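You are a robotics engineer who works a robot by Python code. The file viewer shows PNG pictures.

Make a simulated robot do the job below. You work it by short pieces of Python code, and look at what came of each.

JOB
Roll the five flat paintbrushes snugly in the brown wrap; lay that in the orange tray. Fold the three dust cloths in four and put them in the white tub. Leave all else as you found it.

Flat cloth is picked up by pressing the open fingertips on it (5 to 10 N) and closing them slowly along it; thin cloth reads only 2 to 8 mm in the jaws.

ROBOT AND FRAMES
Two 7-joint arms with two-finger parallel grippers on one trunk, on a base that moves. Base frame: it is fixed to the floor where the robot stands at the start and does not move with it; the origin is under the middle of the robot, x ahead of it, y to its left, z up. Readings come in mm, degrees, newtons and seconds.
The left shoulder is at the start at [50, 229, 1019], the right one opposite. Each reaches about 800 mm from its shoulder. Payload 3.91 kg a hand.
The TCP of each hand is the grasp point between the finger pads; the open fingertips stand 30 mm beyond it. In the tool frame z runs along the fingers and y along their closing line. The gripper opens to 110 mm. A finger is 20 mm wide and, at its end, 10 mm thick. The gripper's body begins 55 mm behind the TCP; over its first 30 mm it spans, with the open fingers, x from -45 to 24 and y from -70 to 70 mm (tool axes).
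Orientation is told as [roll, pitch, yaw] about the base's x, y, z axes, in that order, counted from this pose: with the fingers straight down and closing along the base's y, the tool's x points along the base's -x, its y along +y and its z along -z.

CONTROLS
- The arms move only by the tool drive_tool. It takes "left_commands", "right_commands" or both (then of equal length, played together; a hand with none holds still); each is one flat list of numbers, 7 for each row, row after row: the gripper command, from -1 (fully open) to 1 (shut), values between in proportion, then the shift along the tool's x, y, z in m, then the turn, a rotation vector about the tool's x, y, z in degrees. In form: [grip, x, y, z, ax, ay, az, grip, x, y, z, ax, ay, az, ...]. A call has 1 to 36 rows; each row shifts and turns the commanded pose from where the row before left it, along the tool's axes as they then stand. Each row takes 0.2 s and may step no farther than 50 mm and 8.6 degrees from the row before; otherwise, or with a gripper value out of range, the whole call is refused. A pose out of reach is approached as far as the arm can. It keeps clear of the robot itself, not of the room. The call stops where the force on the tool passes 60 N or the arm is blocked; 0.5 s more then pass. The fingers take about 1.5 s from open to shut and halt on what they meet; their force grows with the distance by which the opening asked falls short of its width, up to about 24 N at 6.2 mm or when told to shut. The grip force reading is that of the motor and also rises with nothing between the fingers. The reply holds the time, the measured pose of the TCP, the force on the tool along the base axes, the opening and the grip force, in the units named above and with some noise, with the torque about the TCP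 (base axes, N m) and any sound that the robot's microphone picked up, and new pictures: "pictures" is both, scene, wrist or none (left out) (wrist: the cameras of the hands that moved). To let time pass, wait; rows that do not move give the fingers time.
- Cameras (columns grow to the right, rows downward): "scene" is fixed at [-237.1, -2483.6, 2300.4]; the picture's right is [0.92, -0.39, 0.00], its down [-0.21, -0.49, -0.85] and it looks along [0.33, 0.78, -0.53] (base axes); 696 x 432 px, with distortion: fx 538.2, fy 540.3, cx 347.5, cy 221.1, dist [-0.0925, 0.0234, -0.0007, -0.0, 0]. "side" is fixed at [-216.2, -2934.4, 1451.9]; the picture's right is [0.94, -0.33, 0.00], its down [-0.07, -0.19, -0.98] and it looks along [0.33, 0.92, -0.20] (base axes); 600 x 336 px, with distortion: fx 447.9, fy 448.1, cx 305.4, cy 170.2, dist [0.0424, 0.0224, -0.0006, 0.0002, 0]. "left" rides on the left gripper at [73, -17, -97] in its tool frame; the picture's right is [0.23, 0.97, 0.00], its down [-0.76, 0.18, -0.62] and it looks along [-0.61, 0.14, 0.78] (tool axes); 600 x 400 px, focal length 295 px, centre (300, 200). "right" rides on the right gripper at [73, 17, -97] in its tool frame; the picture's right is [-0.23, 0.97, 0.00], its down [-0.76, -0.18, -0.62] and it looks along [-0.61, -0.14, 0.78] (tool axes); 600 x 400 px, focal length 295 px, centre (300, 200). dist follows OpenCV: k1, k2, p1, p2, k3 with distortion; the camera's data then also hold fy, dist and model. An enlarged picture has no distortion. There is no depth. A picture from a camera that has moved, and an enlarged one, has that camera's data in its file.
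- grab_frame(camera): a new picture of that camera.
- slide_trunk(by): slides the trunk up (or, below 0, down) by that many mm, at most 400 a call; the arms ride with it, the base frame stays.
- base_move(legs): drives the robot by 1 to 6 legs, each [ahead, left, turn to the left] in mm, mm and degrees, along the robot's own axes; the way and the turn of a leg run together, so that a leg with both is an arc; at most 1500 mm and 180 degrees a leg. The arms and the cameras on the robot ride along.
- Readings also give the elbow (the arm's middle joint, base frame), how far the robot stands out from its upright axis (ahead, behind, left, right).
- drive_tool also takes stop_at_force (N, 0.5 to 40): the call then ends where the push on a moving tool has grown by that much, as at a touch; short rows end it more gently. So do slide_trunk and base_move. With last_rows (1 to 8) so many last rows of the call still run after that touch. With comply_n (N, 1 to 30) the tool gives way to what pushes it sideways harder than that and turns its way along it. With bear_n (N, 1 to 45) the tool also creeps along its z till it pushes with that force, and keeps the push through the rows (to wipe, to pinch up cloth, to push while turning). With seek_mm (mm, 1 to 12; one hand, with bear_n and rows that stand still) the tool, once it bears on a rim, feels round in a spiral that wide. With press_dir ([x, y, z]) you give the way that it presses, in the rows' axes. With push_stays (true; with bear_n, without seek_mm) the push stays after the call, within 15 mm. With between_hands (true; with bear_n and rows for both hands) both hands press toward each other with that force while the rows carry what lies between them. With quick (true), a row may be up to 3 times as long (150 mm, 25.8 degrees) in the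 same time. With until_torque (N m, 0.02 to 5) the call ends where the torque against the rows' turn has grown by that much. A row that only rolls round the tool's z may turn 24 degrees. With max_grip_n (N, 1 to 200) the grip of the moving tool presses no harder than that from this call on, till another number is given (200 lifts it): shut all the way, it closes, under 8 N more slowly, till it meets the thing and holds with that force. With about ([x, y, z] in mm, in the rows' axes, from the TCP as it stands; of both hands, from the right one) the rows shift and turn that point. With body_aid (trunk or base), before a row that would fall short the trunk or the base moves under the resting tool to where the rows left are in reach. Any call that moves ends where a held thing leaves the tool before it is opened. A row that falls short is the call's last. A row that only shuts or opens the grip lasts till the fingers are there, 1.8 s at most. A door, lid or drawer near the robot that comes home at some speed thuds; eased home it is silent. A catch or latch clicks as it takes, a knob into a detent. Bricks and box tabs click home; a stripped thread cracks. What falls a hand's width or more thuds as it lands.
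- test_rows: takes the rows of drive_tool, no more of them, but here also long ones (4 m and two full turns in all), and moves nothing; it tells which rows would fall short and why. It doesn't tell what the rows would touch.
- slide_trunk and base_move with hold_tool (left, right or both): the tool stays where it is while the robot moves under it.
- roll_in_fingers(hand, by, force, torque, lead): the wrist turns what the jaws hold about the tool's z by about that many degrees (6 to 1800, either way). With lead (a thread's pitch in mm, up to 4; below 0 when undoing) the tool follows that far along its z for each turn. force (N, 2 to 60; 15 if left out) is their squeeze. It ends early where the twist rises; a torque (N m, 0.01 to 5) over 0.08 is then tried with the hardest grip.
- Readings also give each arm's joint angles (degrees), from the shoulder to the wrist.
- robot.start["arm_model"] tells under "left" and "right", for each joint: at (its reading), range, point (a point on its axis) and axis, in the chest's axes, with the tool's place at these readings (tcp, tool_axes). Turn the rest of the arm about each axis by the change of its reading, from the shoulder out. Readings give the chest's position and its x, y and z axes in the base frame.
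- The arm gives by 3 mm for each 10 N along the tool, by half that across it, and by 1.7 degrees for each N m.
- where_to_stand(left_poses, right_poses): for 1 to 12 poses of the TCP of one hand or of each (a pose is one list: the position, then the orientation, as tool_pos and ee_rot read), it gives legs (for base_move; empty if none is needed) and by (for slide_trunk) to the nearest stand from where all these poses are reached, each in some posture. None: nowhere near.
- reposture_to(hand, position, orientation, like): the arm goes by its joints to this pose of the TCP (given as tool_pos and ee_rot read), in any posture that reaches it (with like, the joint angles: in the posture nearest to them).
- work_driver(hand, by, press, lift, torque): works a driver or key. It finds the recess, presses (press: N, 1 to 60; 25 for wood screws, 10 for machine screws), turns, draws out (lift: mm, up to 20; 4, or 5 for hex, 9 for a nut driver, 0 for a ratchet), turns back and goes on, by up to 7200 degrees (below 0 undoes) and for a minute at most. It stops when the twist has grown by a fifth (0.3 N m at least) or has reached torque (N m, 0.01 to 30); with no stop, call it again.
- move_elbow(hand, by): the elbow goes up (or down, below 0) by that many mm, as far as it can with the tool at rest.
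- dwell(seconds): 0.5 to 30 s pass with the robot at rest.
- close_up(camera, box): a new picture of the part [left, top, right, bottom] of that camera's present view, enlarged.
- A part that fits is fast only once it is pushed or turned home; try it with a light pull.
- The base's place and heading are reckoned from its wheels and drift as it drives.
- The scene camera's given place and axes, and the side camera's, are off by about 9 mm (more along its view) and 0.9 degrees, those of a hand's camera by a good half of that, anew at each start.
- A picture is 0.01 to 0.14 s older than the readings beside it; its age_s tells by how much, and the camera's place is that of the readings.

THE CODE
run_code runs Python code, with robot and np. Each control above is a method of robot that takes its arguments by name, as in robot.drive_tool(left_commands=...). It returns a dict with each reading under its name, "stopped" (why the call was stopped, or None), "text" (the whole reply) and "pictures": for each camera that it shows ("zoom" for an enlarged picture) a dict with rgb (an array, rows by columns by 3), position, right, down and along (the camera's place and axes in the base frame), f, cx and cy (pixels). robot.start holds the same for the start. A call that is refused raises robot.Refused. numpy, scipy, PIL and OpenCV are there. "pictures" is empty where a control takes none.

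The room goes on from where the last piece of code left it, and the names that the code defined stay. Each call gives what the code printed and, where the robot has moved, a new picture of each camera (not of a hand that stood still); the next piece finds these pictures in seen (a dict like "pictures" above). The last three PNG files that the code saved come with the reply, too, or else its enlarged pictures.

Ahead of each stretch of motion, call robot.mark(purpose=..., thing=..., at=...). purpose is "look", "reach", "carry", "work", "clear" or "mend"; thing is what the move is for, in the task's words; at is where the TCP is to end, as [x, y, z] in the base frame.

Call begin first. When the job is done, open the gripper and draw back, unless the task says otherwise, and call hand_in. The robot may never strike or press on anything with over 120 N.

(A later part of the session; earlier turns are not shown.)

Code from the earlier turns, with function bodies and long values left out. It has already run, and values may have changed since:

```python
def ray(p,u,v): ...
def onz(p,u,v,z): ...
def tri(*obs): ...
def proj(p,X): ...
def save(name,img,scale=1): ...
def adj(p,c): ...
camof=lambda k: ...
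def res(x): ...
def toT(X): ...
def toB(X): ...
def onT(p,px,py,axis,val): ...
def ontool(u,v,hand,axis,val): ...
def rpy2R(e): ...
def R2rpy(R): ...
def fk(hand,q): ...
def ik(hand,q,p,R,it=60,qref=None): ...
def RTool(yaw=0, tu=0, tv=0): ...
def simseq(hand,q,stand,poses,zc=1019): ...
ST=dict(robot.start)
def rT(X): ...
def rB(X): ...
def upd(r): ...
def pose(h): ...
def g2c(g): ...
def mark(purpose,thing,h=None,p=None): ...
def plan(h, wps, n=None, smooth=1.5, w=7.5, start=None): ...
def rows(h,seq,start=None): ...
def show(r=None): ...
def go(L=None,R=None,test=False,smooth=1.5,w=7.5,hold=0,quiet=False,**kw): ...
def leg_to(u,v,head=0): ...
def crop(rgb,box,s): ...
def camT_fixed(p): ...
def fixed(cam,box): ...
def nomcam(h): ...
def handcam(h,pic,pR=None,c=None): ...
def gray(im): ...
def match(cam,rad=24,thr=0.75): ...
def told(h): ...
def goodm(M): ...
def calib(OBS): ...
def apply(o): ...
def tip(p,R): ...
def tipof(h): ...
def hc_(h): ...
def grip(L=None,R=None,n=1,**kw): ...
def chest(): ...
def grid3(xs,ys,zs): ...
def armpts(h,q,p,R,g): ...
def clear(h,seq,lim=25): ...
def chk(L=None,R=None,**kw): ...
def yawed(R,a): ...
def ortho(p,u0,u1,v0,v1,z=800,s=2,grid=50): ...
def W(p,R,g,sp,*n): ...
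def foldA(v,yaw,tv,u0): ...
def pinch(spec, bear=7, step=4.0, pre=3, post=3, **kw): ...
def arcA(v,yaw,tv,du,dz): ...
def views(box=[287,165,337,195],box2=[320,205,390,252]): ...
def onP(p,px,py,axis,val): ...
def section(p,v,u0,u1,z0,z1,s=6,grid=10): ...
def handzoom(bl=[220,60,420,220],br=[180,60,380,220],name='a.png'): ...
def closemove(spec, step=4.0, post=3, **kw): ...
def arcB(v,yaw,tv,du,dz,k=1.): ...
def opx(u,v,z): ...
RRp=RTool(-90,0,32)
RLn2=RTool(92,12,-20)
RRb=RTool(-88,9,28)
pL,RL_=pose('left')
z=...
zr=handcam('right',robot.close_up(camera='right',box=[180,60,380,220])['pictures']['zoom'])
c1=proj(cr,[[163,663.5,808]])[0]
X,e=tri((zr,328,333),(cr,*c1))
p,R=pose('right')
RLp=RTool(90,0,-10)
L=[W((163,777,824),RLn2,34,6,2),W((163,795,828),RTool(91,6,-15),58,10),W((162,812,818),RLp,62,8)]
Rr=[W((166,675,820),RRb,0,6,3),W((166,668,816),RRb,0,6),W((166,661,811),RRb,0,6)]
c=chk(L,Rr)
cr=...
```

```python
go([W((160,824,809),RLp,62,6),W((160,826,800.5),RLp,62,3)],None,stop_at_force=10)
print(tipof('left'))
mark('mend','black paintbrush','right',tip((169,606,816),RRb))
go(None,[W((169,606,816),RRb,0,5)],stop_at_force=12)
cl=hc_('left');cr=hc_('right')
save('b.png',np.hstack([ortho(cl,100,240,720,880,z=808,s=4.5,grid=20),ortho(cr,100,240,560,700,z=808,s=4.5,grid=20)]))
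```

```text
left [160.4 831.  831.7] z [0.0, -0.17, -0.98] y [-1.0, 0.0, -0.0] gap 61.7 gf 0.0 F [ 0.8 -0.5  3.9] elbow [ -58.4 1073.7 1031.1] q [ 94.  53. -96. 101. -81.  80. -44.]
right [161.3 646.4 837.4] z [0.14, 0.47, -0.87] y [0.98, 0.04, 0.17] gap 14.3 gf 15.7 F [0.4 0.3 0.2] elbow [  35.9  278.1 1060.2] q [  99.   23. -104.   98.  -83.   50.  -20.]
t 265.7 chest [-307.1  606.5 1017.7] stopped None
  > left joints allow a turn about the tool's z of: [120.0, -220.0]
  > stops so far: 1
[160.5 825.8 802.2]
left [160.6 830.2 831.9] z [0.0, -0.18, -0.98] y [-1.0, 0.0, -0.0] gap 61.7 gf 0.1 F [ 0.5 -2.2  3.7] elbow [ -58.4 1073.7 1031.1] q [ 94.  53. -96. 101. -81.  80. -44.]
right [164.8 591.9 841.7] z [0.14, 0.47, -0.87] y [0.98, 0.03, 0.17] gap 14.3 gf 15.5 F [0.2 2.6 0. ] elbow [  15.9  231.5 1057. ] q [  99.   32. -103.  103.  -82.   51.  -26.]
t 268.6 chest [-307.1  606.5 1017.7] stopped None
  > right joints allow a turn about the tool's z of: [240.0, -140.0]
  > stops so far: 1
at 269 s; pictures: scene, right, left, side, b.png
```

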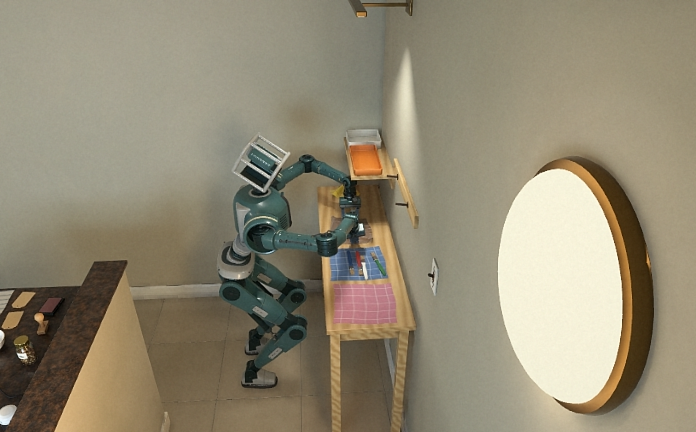

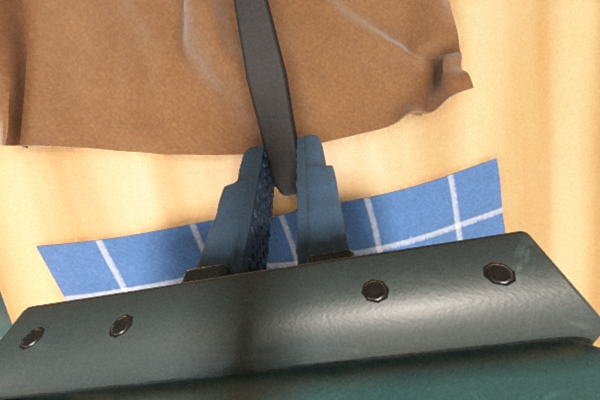

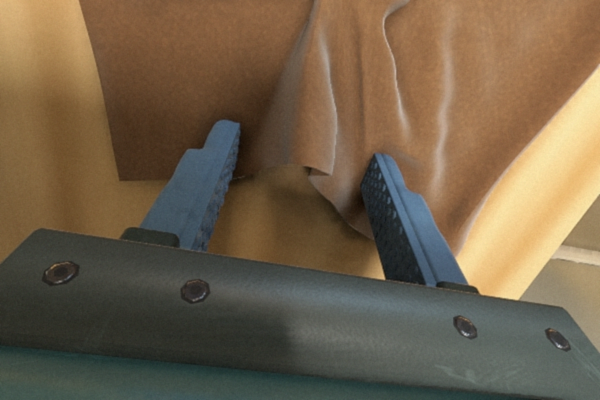

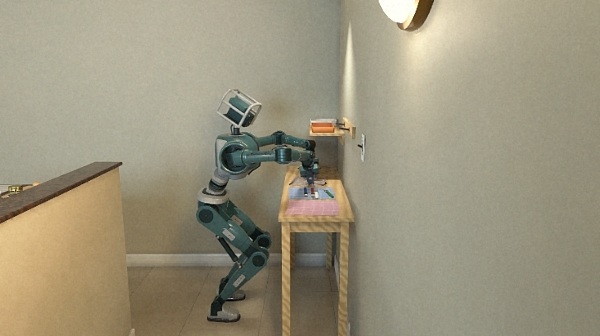

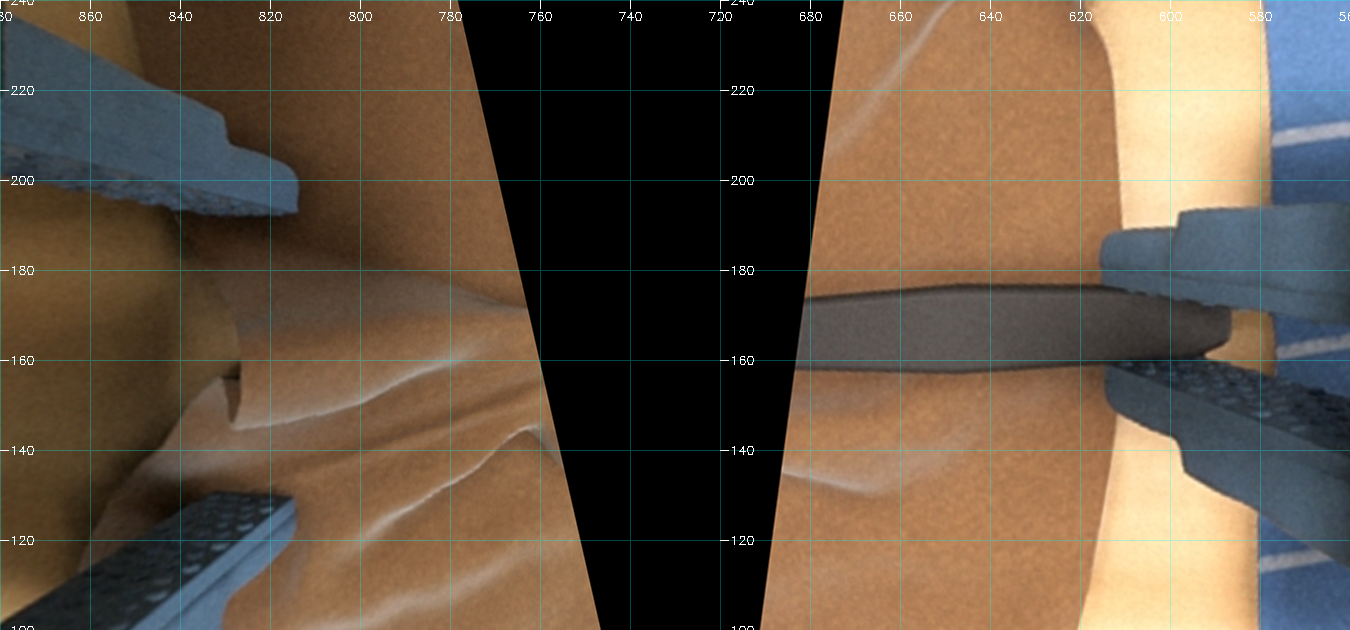

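```python
mark('mend','black paintbrush','right',tip((171,564,824),RRb))
go([W((160,826,799),RLp,62,1,2),W((160,826,799),RLp,62,1,7)],[W((171,564,824),RRb,0,5)],stop_at_force=14)
z=fixed('side',[292,168,328,192]); z3=fixed('scene',[330,210,380,255]); save('s.png',z['rgb'],1.5); save('s2.png',z3['rgb'],1.5)
```

```text
left [160.3 830.9 831.7] z [0.0, -0.17, -0.99] y [-1.0, 0.0, -0.0] gap 61.7 gf 0.0 F [ 0.6 -1.7 10.7] elbow [ -57.8 1072.9 1031. ] q [ 94.  53. -96. 100. -81.  80. -44.]
right [166.7 549.2 850.6] z [0.14, 0.47, -0.87] y [0.98, 0.03, 0.17] gap 14.3 gf 15.5 F [0.8 0.5 0.2] elbow [  -4.   199.3 1059.1] q [ 100.   39. -103.  105.  -79.   53.  -31.]
t 271.7 chest [-307.4  606.4 1018.4] stopped None
  > left joints allow a turn about the tool's z of: [120.0, -230.0]
  > right joints allow a turn about the tool's z of: [230.0, -140.0]
  > stops so far: 1
at 272 s; pictures: scene, right, side, s.png, s2.png
```

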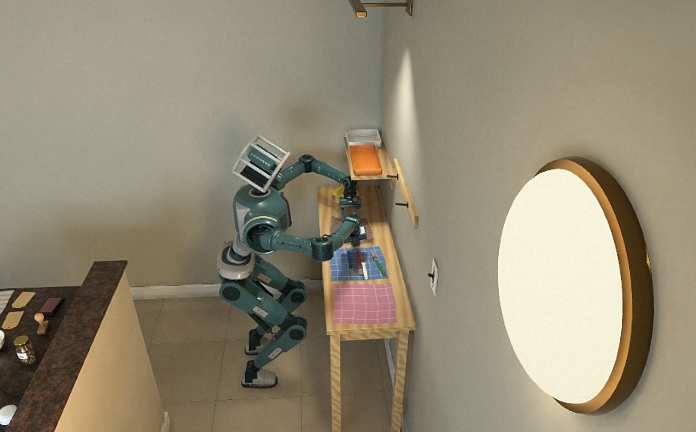

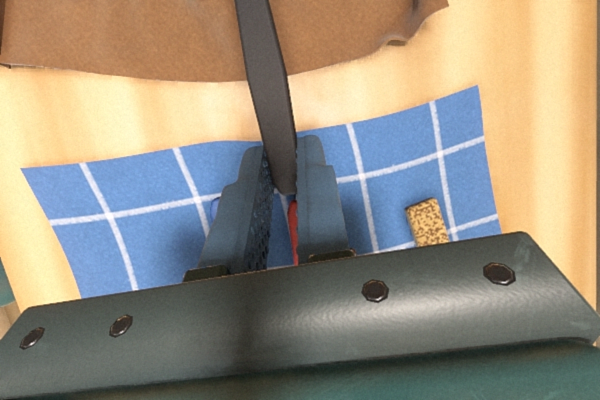

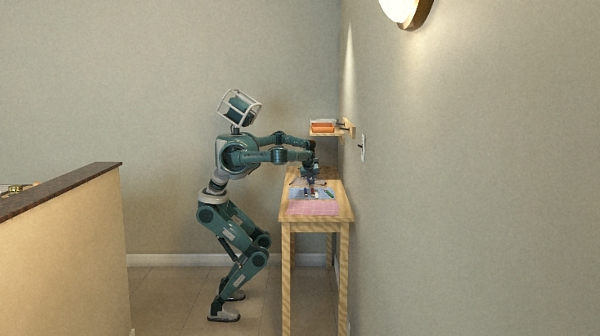

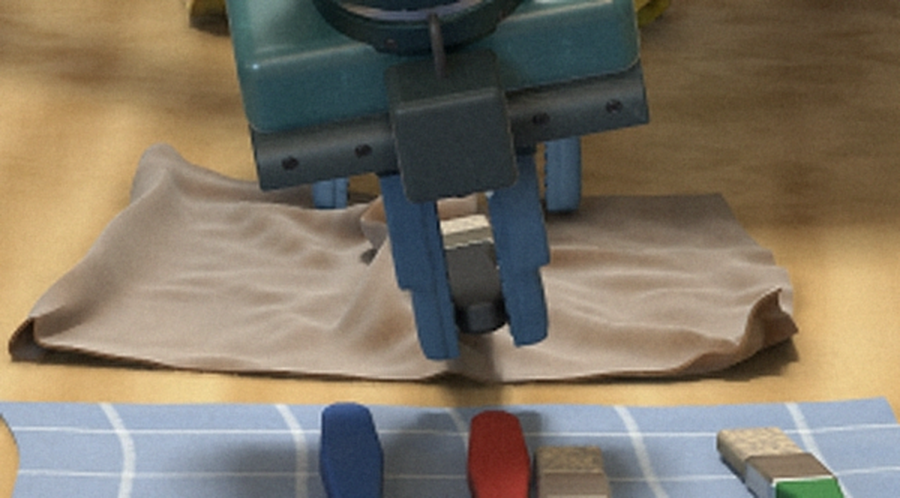

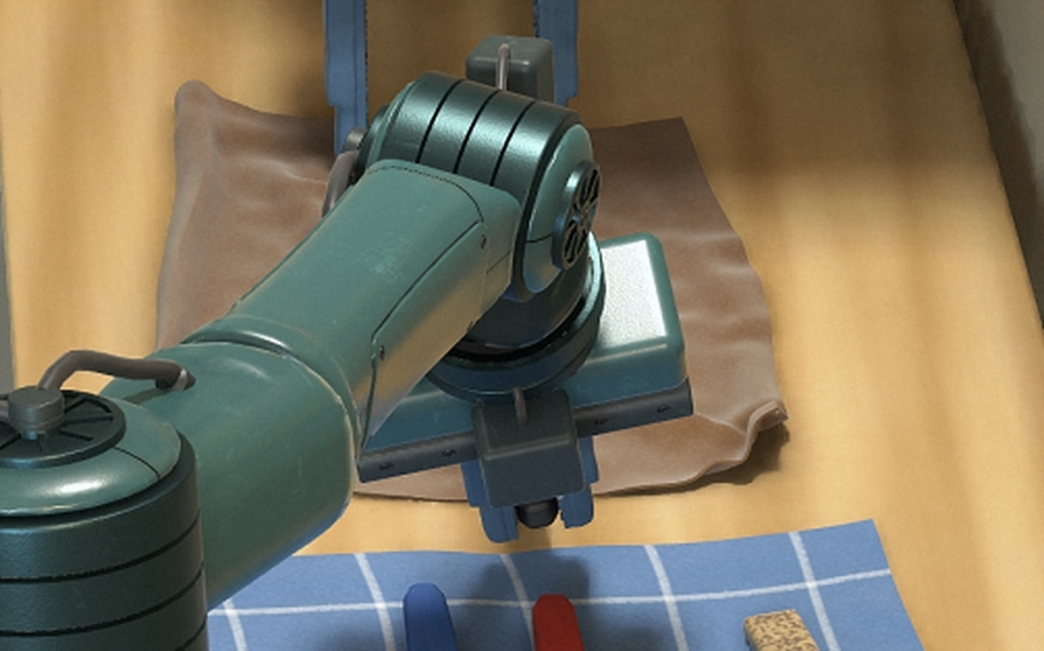

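```python
mark('mend','brown wrap','left',tip((160,828,801),RLp))
L=[W((160,826,800.3),RLp,64,2,1),W((160,831,800.3),RLp,98,1,7)]
go(L,None,stop_at_force=14)
cl=hc_('left')
save('b.png',ortho(cl,20,320,720,900,z=803,s=3.3,grid=20))
z=fixed('side',[292,168,328,192]); save('s.png',z['rgb'],1.5)
```

```text
left [160.2 836.3 831.6] z [-0.0, -0.18, -0.98] y [-1.0, 0.0, -0.0] gap 96.1 gf 1.3 F [-0.3 -2.8 14. ] elbow [ -60.6 1074.9 1030.2] q [ 94.  54. -96. 100. -81.  80. -45.]
right [166.2 548.7 850.8] z [0.14, 0.47, -0.87] y [0.98, 0.03, 0.18] gap 14.3 gf 15.6 F [0.9 0.  0.1] elbow [  -5.3  197.8 1058.2] q [ 100.   40. -103.  105.  -79.   52.  -31.]
t 274.4 chest [-307.6  606.4 1018.4] stopped None
  > left joints allow a turn about the tool's z of: [120.0, -220.0]
  > stops so far: 1
at 274 s; pictures: scene, left, side, b.png, s.png
```

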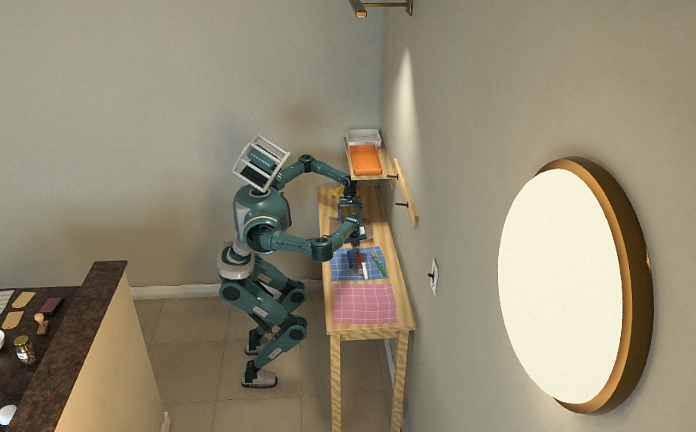

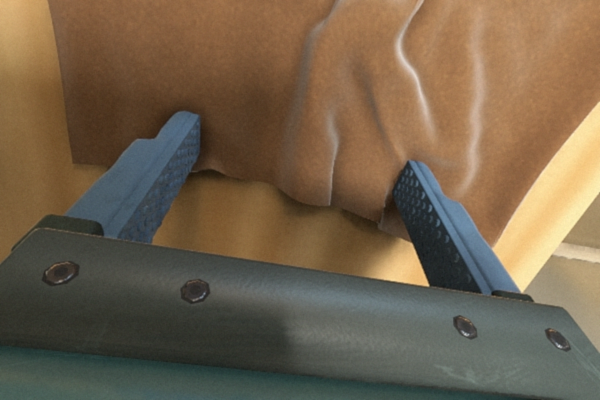

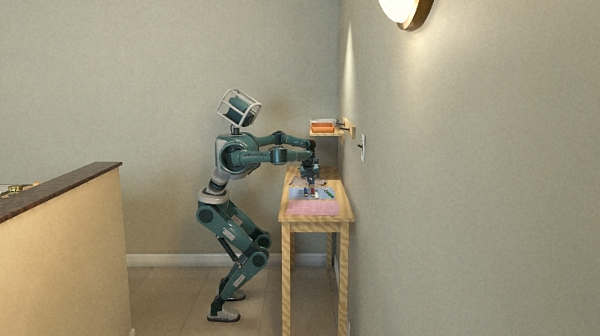

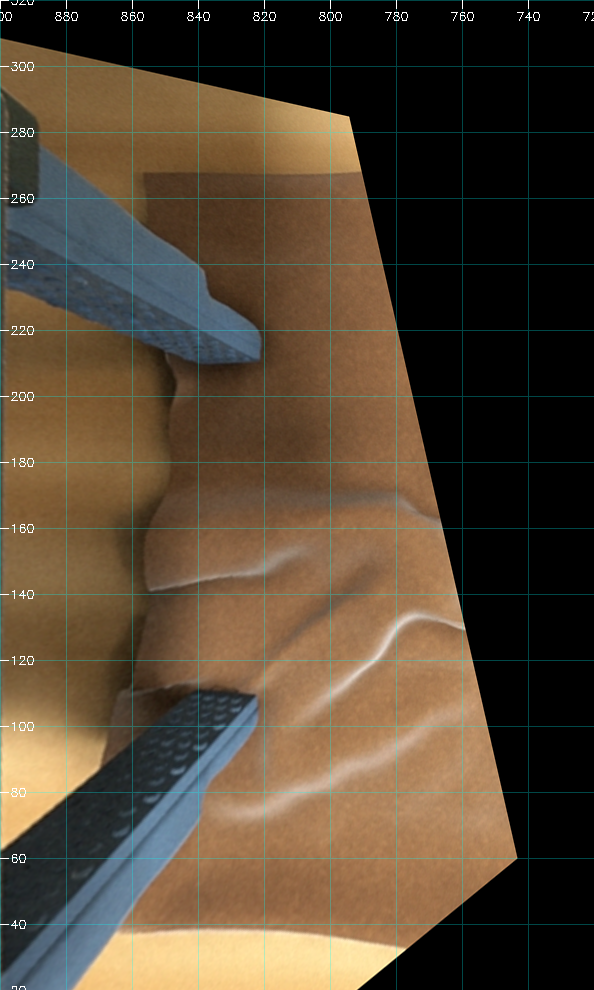

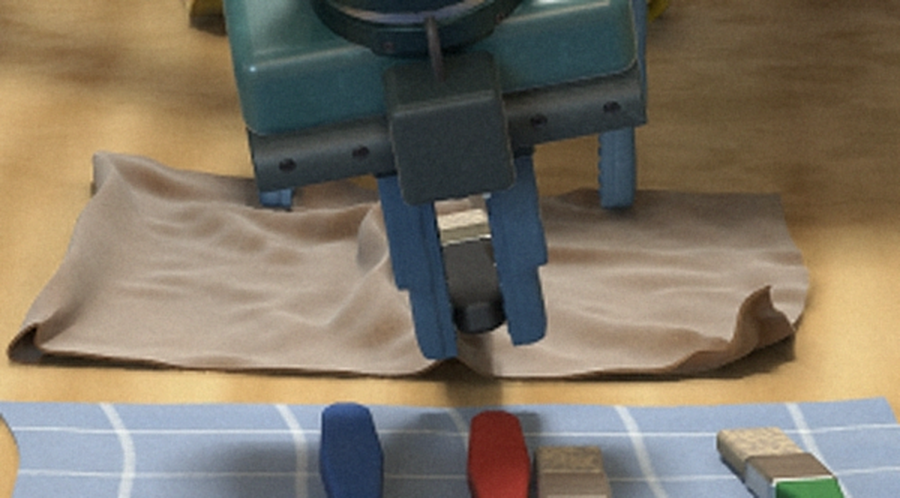

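```python
L=[W((160,831,814),RLp,96,8),W((146,803,816),RLp,74,14),W((142,798,806),RLp,72,6)]
c=chk(L,[(*pose('right'),0,10)])
if c>5:
    go(L,None,quiet=True)
    go([W((142,798,801),RLp,72,3)],None,stop_at_force=7,quiet=True); print(tipof('left'),ST['left_contact_force'])
    go([W((151,802,801),RLp,108,1.3,7)],None,stop_at_force=14)
    cl=hc_('left')
    save('b.png',ortho(cl,10,320,700,900,z=803,s=3.3,grid=20))
    z=fixed('side',[292,168,328,192]); save('s.png',z['rgb'],1.5)
```

```text
8 rows every row is in reach
left clear {} ikerr 0 q end [ 95.  52. -95. 105. -82.  79. -38.]
right clear {} ikerr 0 q end [ 100.   40. -103.  105.  -79.   52.  -31.]
between hands (121, 'cam', 'cam', 7)
[141.5 798.2 802.2] [1.2, 1.5, 9.5]
left [149.5 805.4 831.4] z [0.0, -0.17, -0.99] y [-1.0, -0.0, -0.0] gap 106.6 gf 0.1 F [-3.7 -1.5 13.5] elbow [ -50.4 1066.  1028.9] q [ 93.  51. -95. 103. -82.  80. -39.]
right [166.  548.8 850.9] z [0.14, 0.47, -0.87] y [0.98, 0.03, 0.18] gap 14.3 gf 15.2 F [0.6 0.2 0.2] elbow [  -5.3  197.8 1058.2] q [ 100.   40. -103.  105.  -79.   52.  -31.]
t 280.0 chest [-307.9  606.5 1018.4] stopped None
  > left joints allow a turn about the tool's z of: [130.0, -210.0]
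  > stops so far: 1
at 280 s; pictures: scene, left, side, b.png, s.png
```

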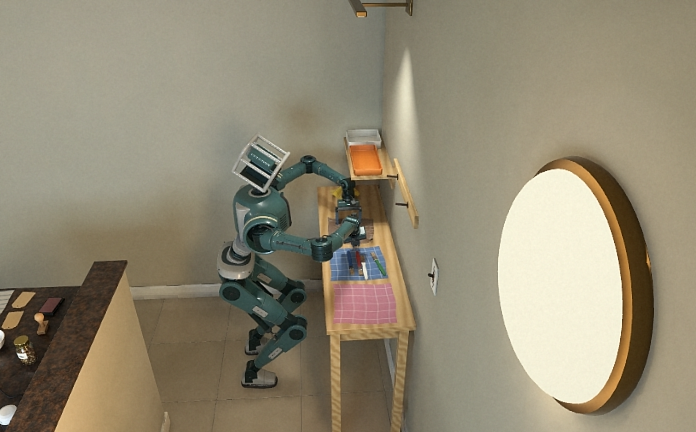

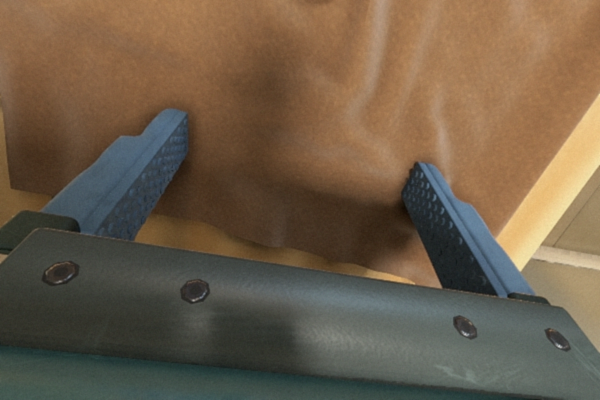

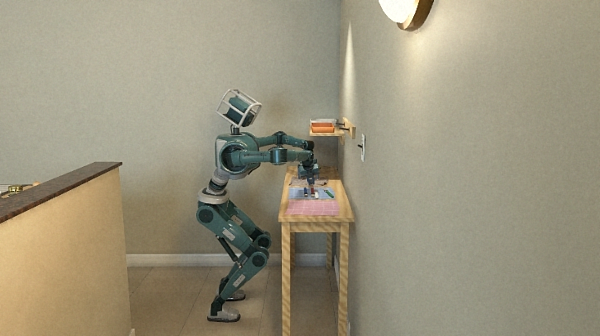

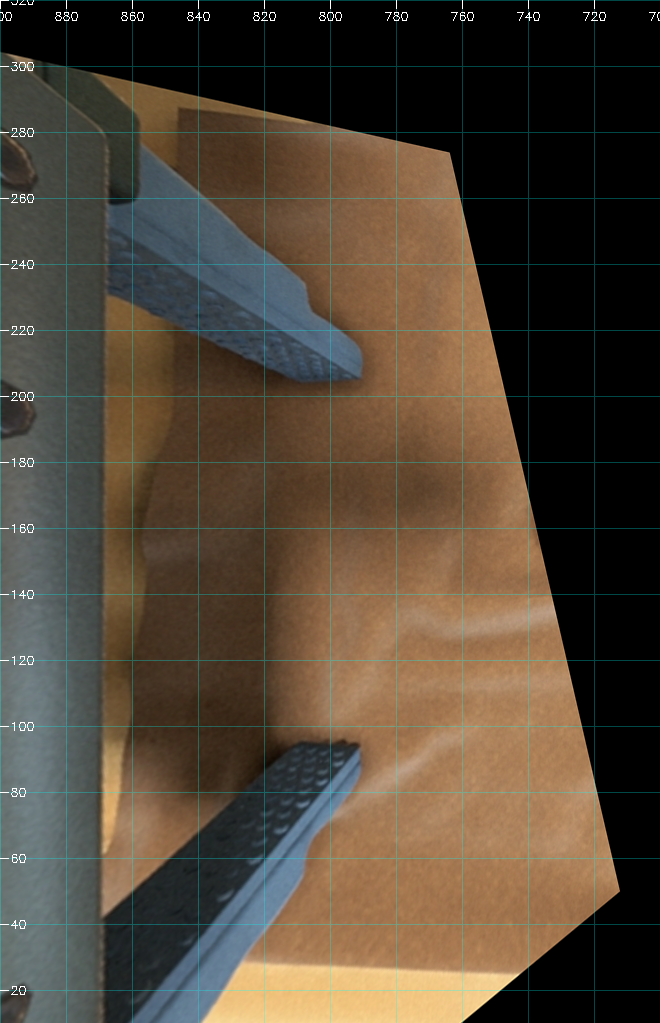

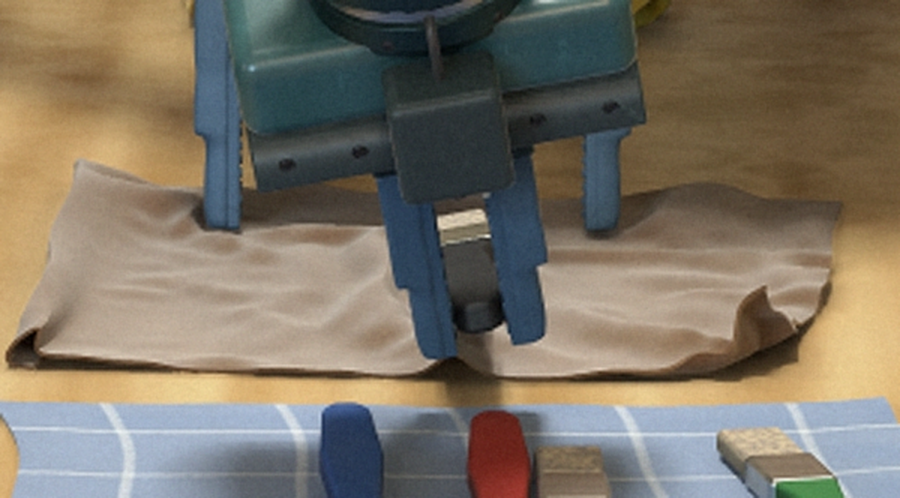

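```python
RRb=RTool(-92,0,28)
L=[W((150,802,815),RLp,104,8),W((110,840,850),RTool(90,10,-14),70,22),W((60,875,880),RTool(90,10,-18),40,22)]
Rr=[W((168,575,836),RTool(-89,7,28),0,10),W((155,620,842),RTool(-91,3,28),0,18),W((146,652,832),RRb,0,12)]
c=chk(L,Rr)
if c>5:
    mark('carry','black paintbrush','right',tip((146,655,807),RRb))
    go(L,Rr)
    cl=hc_('left');cr=hc_('right')
    save('b.png',np.hstack([ortho(cl,10,320,700,900,z=802,s=3,grid=20),ortho(cr,10,320,560,760,z=801,s=3,grid=20)]))
    z=fixed('side',[292,168,328,192]); save('s.png',z['rgb'],1.5)
    z3=fixed('scene',[325,210,385,270]); save('s2.png',ortho(z3,0,340,300,900,z=803,s=2,grid=50))
```

```text
10 rows every row is in reach
left clear {('wrist', 'shelf'): (18, 3)} ikerr 0 q end [101.  82. -87. 126. -75.  80. -47.]
right clear {} ikerr 0 q end [ 100.   24. -101.   97.  -71.   56.  -20.]
between hands (115, 'cam', 'cam', 2)
left [ 56.3 886.4 902.4] z [0.16, -0.31, -0.94] y [-0.99, 0.0, -0.17] gap 52.1 gf 0.0 F [ 0.  -0.6 -0.1] elbow [-199.3 1141.3 1028.9] q [ 98.  82. -86. 126. -75.  80. -47.]
right [146.9 638.  857.3] z [-0.0, 0.47, -0.88] y [1.0, -0.03, -0.02] gap 14.3 gf 15.5 F [ 0.4 -0.2  0.3] elbow [  33.7  272.  1062. ] q [  99.   24. -100.   97.  -72.   56.  -20.]
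t 282.4 chest [-306.8  606.8 1018.3] stopped None
  > left joints allow a turn about the tool's z of: [120.0, -220.0]
  > right joints allow a turn about the tool's z of: [240.0, -150.0]
  > stops so far: 1
at 283 s; pictures: scene, right, left, side, b.png, s.png, s2.png
```

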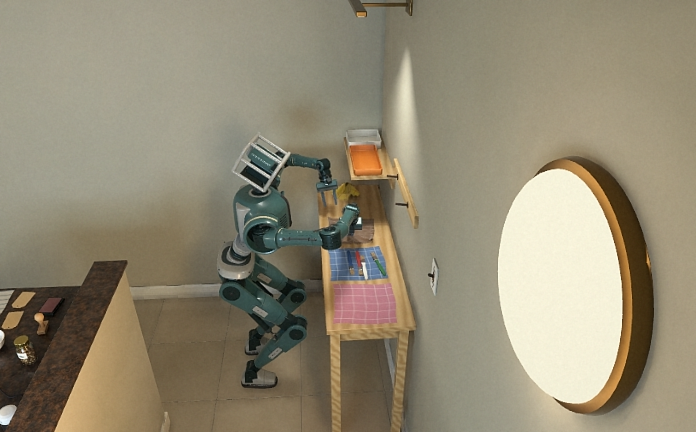

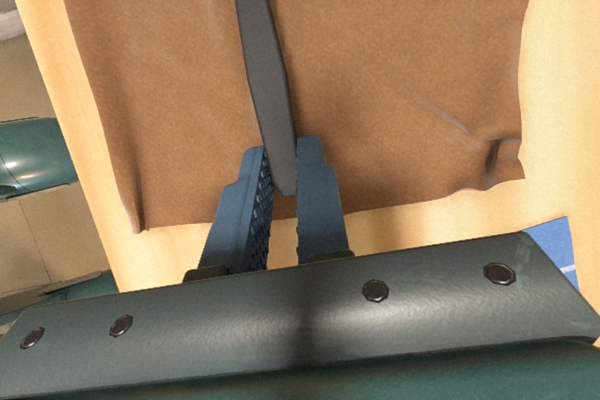

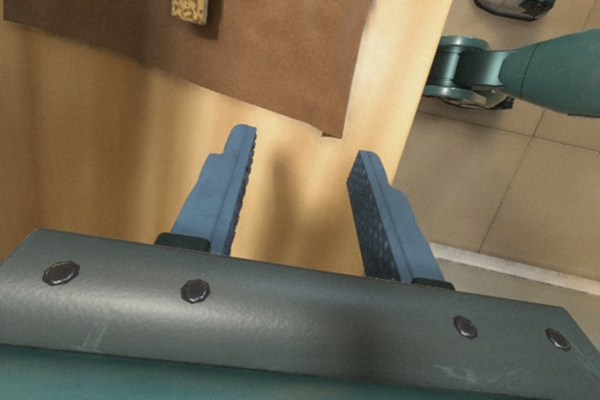

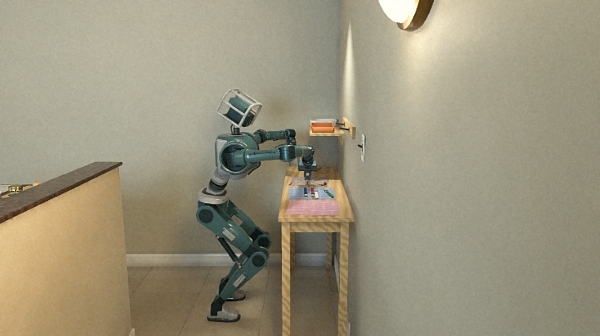

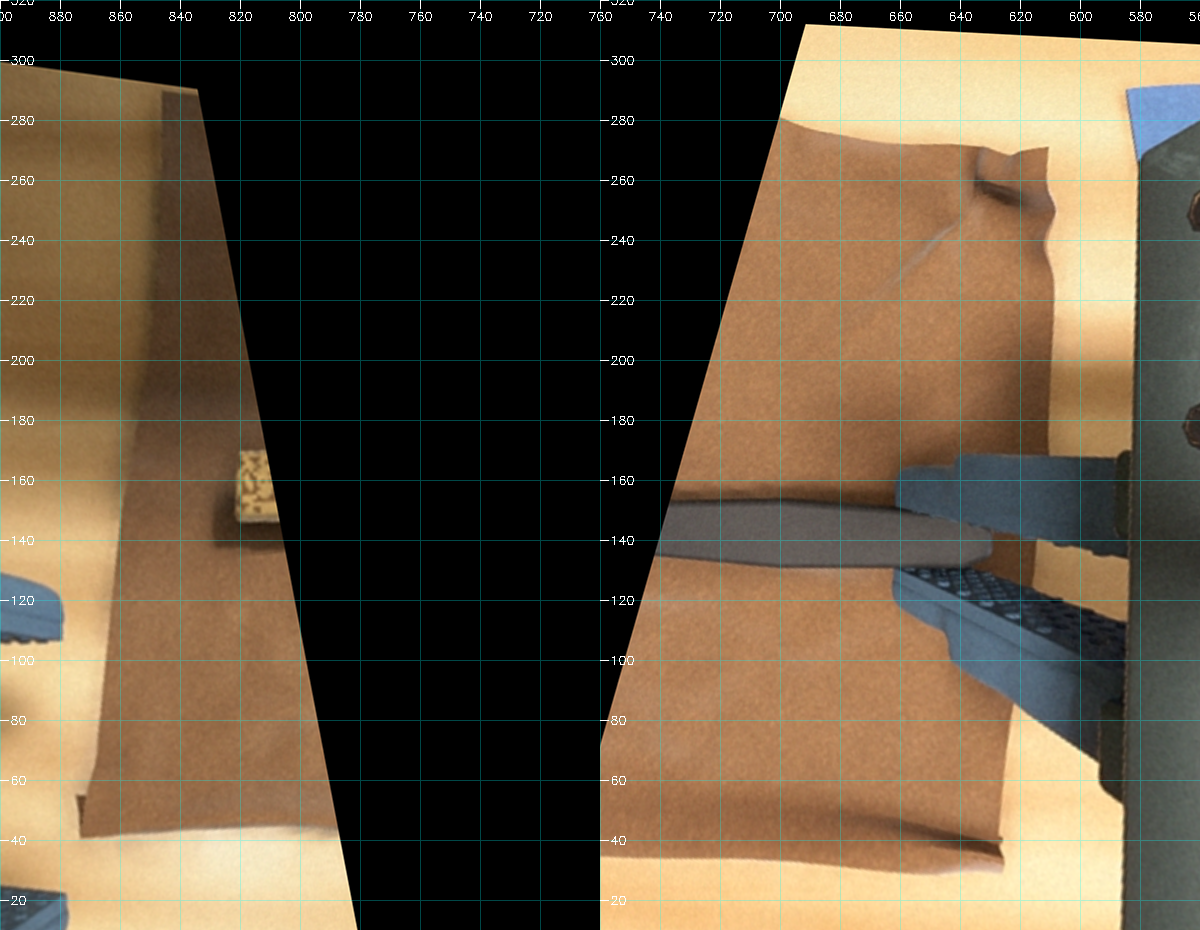

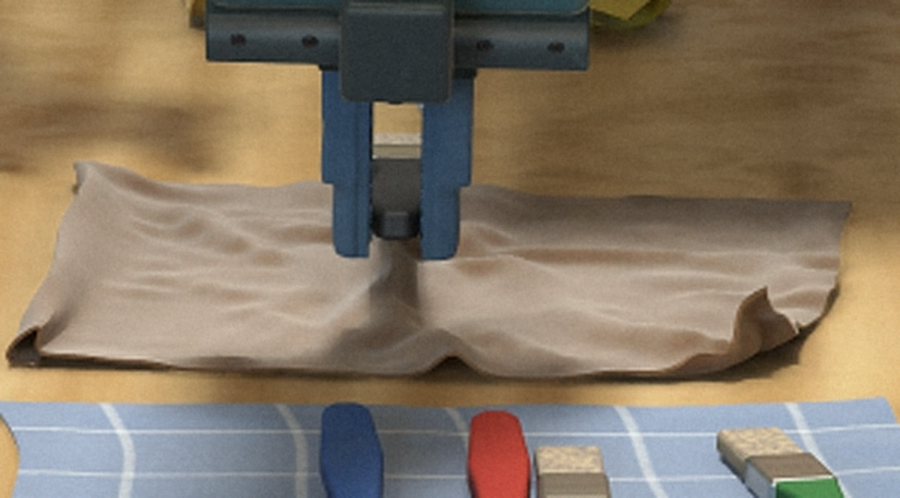

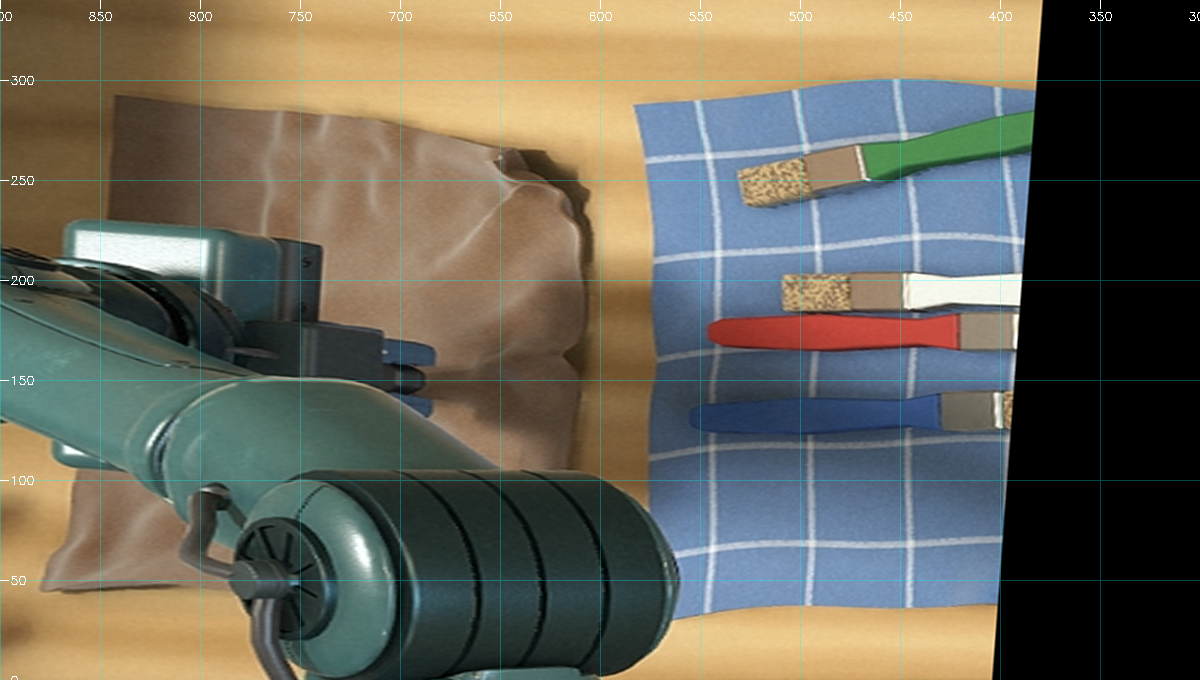

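```python
RRb=RTool(-94.3,0,29)
Rr=[W((140,659,815),RRb,0,8),W((139.3,659,807),RRb,0,4)]
c=chk(None,Rr)
if c>5:
    mark('carry','black paintbrush','right',Rr[-1][0])
    go(None,Rr,stop_at_force=4)
    print(tipof('right'))
    z=fixed('side',[298,172,322,190]); save('s.png',section(z,642,80,220,785,870,s=7))
```

```text
6 rows every row is in reach
right clear {} ikerr 0 q end [  97.   24. -102.   98.  -75.   52.  -16.]
left [ 56.3 886.3 902.4] z [0.16, -0.31, -0.94] y [-0.99, 0.0, -0.17] gap 41.9 gf 0.1 F [ 0.  -0.6 -0.2] elbow [-199.3 1141.3 1028.9] q [ 98.  82. -86. 126. -76.  80. -47.]
right [139.5 644.7 833.7] z [0.0, 0.48, -0.87] y [1.0, -0.06, -0.04] gap 14.3 gf 15.9 F [ 0.3 -0.1  0.3] elbow [  35.4  273.7 1051. ] q [  97.   24. -102.   98.  -75.   52.  -16.]
t 284.3 chest [-306.8  606.8 1018.4] stopped None
  > right joints allow a turn about the tool's z of: [240.0, -150.0]
  > stops so far: 1
[139.5 659.2 807.4]
at 284 s; pictures: scene, right, left, side, s.png
```

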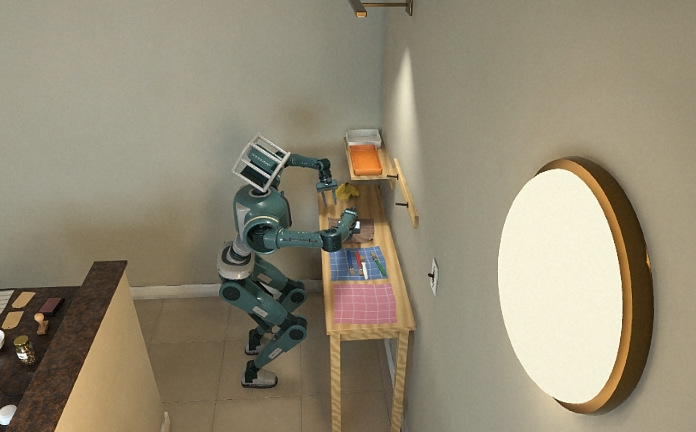

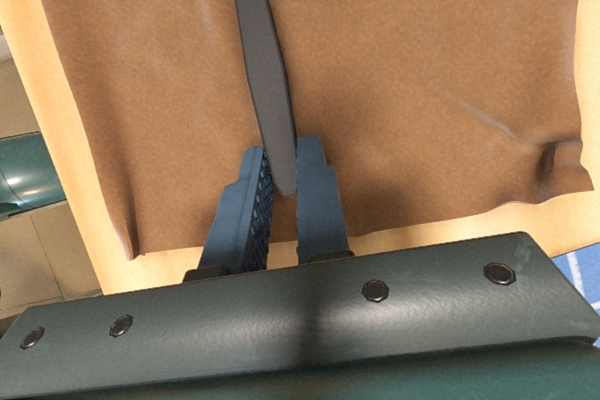

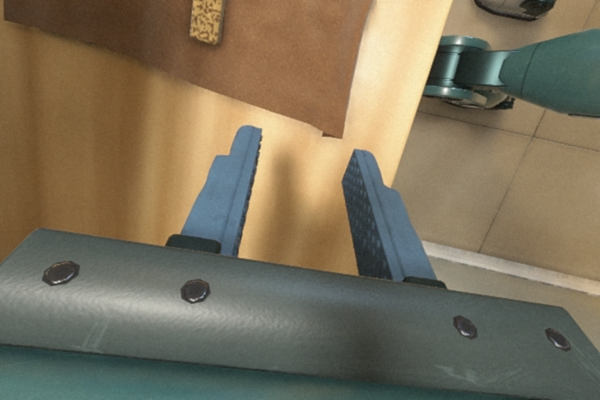

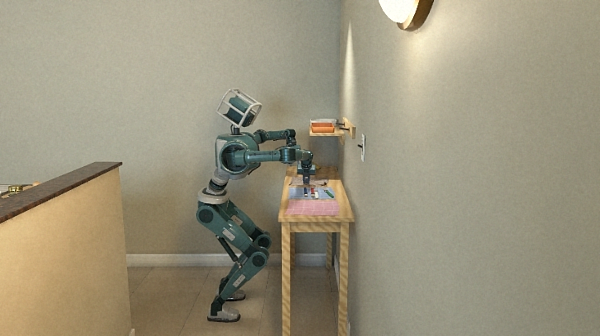

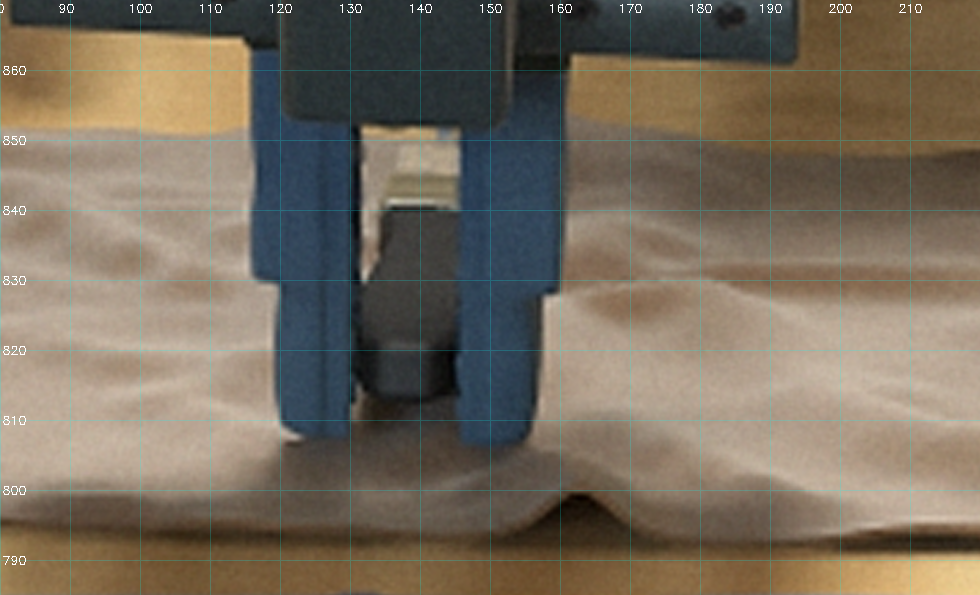

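```python
RRv=RTool(-90,0,0)
Rr=[W((139.3,659,804.5),RRb,0,4),W((139.3,659,804.5),RRb,24,4,3),W((139,650,835),RTool(-93,0,24),28,14),W((136,540,850),RTool(-91,0,10),30,35),W((134,462,828),RRv,30,22)]
c=chk(None,Rr)
if c>5:
    mark('reach','blue paintbrush','right',tip((134,462,803),RRv))
    go(None,Rr)
    cl=hc_('left');cr=hc_('right')
    save('b.png',ortho(cr,80,310,400,620,z=809,s=4,grid=20))
    z3=fixed('scene',[325,210,385,270]); save('s2.png',ortho(z3,0,340,300,900,z=809,s=2,grid=50))
```

```text
14 rows every row is in reach
right clear {} ikerr 0 q end [ 111.   38. -110.  106.  -76.   79.  -25.]
left [ 57.  885.7 902. ] z [0.16, -0.31, -0.94] y [-0.99, 0.0, -0.17] gap 41.9 gf 0.1 F [-0.1 -0.6 -0.2] elbow [-197.8 1140.8 1029. ] q [ 98.  82. -86. 126. -76.  80. -47.]
right [133.8 462.4 858.1] z [-0.01, 0.0, -1.0] y [1.0, -0.01, -0.01] gap 30.7 gf 0.0 F [0.2 0.4 0.4] elbow [ -12.8  203.8 1102.9] q [ 111.   38. -111.  106.  -76.   78.  -25.]
t 287.5 chest [-306.8  606.8 1018.4] stopped None
  > right joints allow a turn about the tool's z of: [210.0, -140.0]
  > stops so far: 1
at 287 s; pictures: scene, right, side, b.png, s2.png
```

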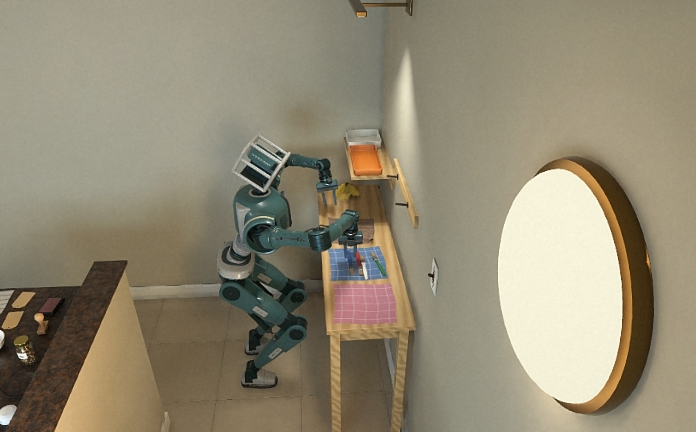

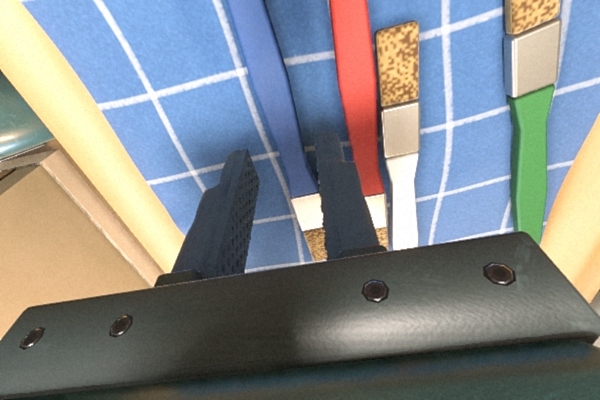

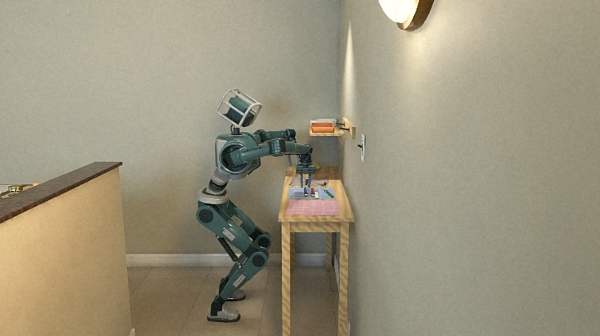

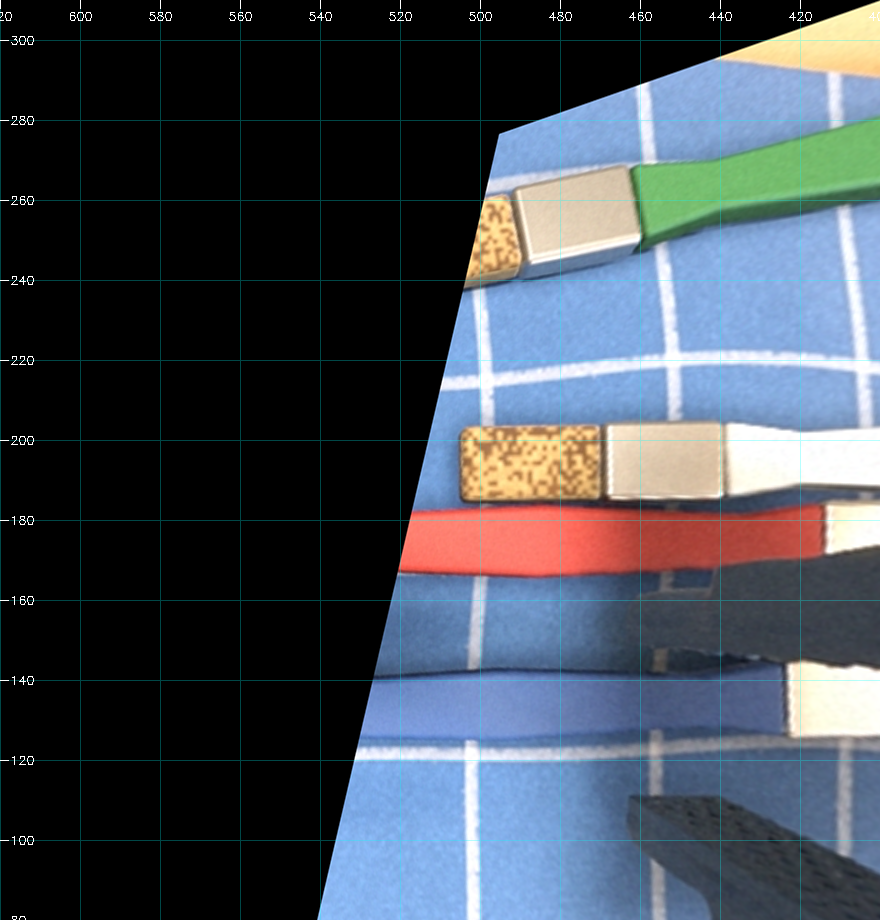

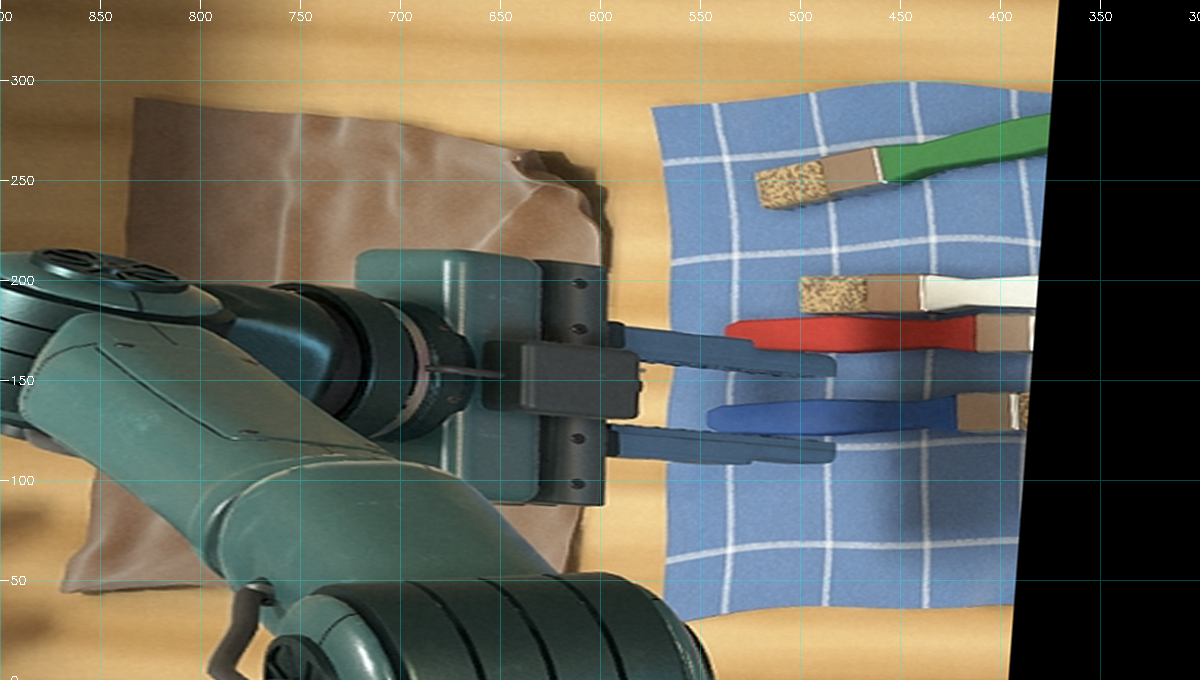

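```python
RRv=RTool(-89,0,0)
go(None,[W((133.7,483,816),RRv,27,12),W((133.7,485,803.5),RRv,27,7)],stop_at_force=5,quiet=True); print(tipof('right'),ST['right_contact_force'])
closemove({'right':((0,0,0),0)},max_grip_n=12,post=2,step=10)
# blue: handle tip 63 mm beyond the grip; target centre v=738 -> grip v=770
RRq=RTool(-92.5,0,0)
Rr=[W((133.5,490,822),RRv,0,10),W((130,600,838),RTool(-90,0,0),0,35),W((127,740,834),RRq,0,30),W((126,770,824),RRq,0,12)]
c=chk([(*pose('left'),42,10)],Rr)
if c>5 and 12<ST['right_finger_gap']<21:
    mark('carry','blue paintbrush','right',tip((126,770,811),RRq))
    go(None,Rr)
    cl=hc_('left');cr=hc_('right')
    save('b.png',np.hstack([ortho(cl,80,200,780,880,z=810,s=5,grid=20),ortho(cr,80,200,700,870,z=809,s=5,grid=20)]))
    z=fixed('side',[298,172,322,190]); save('s.png',section(z,642,80,220,785,870,s=7))
```

```text
[132.9 484.7 803.2] [0.7, -0.1, 0.2]
left [ 57.  885.7 902. ] z [0.16, -0.31, -0.94] y [-0.99, 0.0, -0.17] gap 41.9 gf 0.1 F [-0.1 -0.6 -0.4] elbow [-197.8 1140.8 1029. ] q [ 98.  82. -86. 126. -76.  80. -47.]
right [132.7 484.8 833.1] z [0.0, -0.01, -1.0] y [1.0, 0.02, 0.0] gap 17.4 gf 11.1 F [0.9 0.2 0.6] elbow [   3.2  222.6 1093.9] q [ 108.   34. -111.  106.  -78.   76.  -23.]
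t 291.0 chest [-306.8  606.8 1018.4] stopped None
  > right joints allow a turn about the tool's z of: [210.0, -150.0]
  > stops so far: 1
right tip [132.8 484.6 803.1]
14 rows every row is in reach
left clear {} ikerr 0 q end [ 98.  82. -86. 126. -76.  80. -47.]
right clear {('wrist', 'shelf'): (6, 10)} ikerr 0 q end [ 103.  -16. -104.   61.  -70.   81.  -12.]
between hands (27, 'body', 'cam', 13)
left [ 57.1 885.6 902. ] z [0.16, -0.31, -0.94] y [-0.99, 0.0, -0.17] gap 41.9 gf 0.1 F [-0.2 -0.5 -0.1] elbow [-197.8 1140.8 1029. ] q [ 98.  82. -86. 126. -76.  80. -47.]
right [126.6 769.8 854.3] z [0.0, 0.0, -1.0] y [1.0, -0.05, 0.0] gap 17.4 gf 11.2 F [-0.1 -0.4  0.1] elbow [  29.   486.9 1083.9] q [ 104.  -16. -104.   61.  -69.   81.  -13.]
t 294.3 chest [-306.8  606.8 1018.5] stopped None
  > right joints allow a turn about the tool's z of: [190.0, -160.0]
  > stops so far: 1
at 294 s; pictures: scene, right, side, b.png, s.png
```

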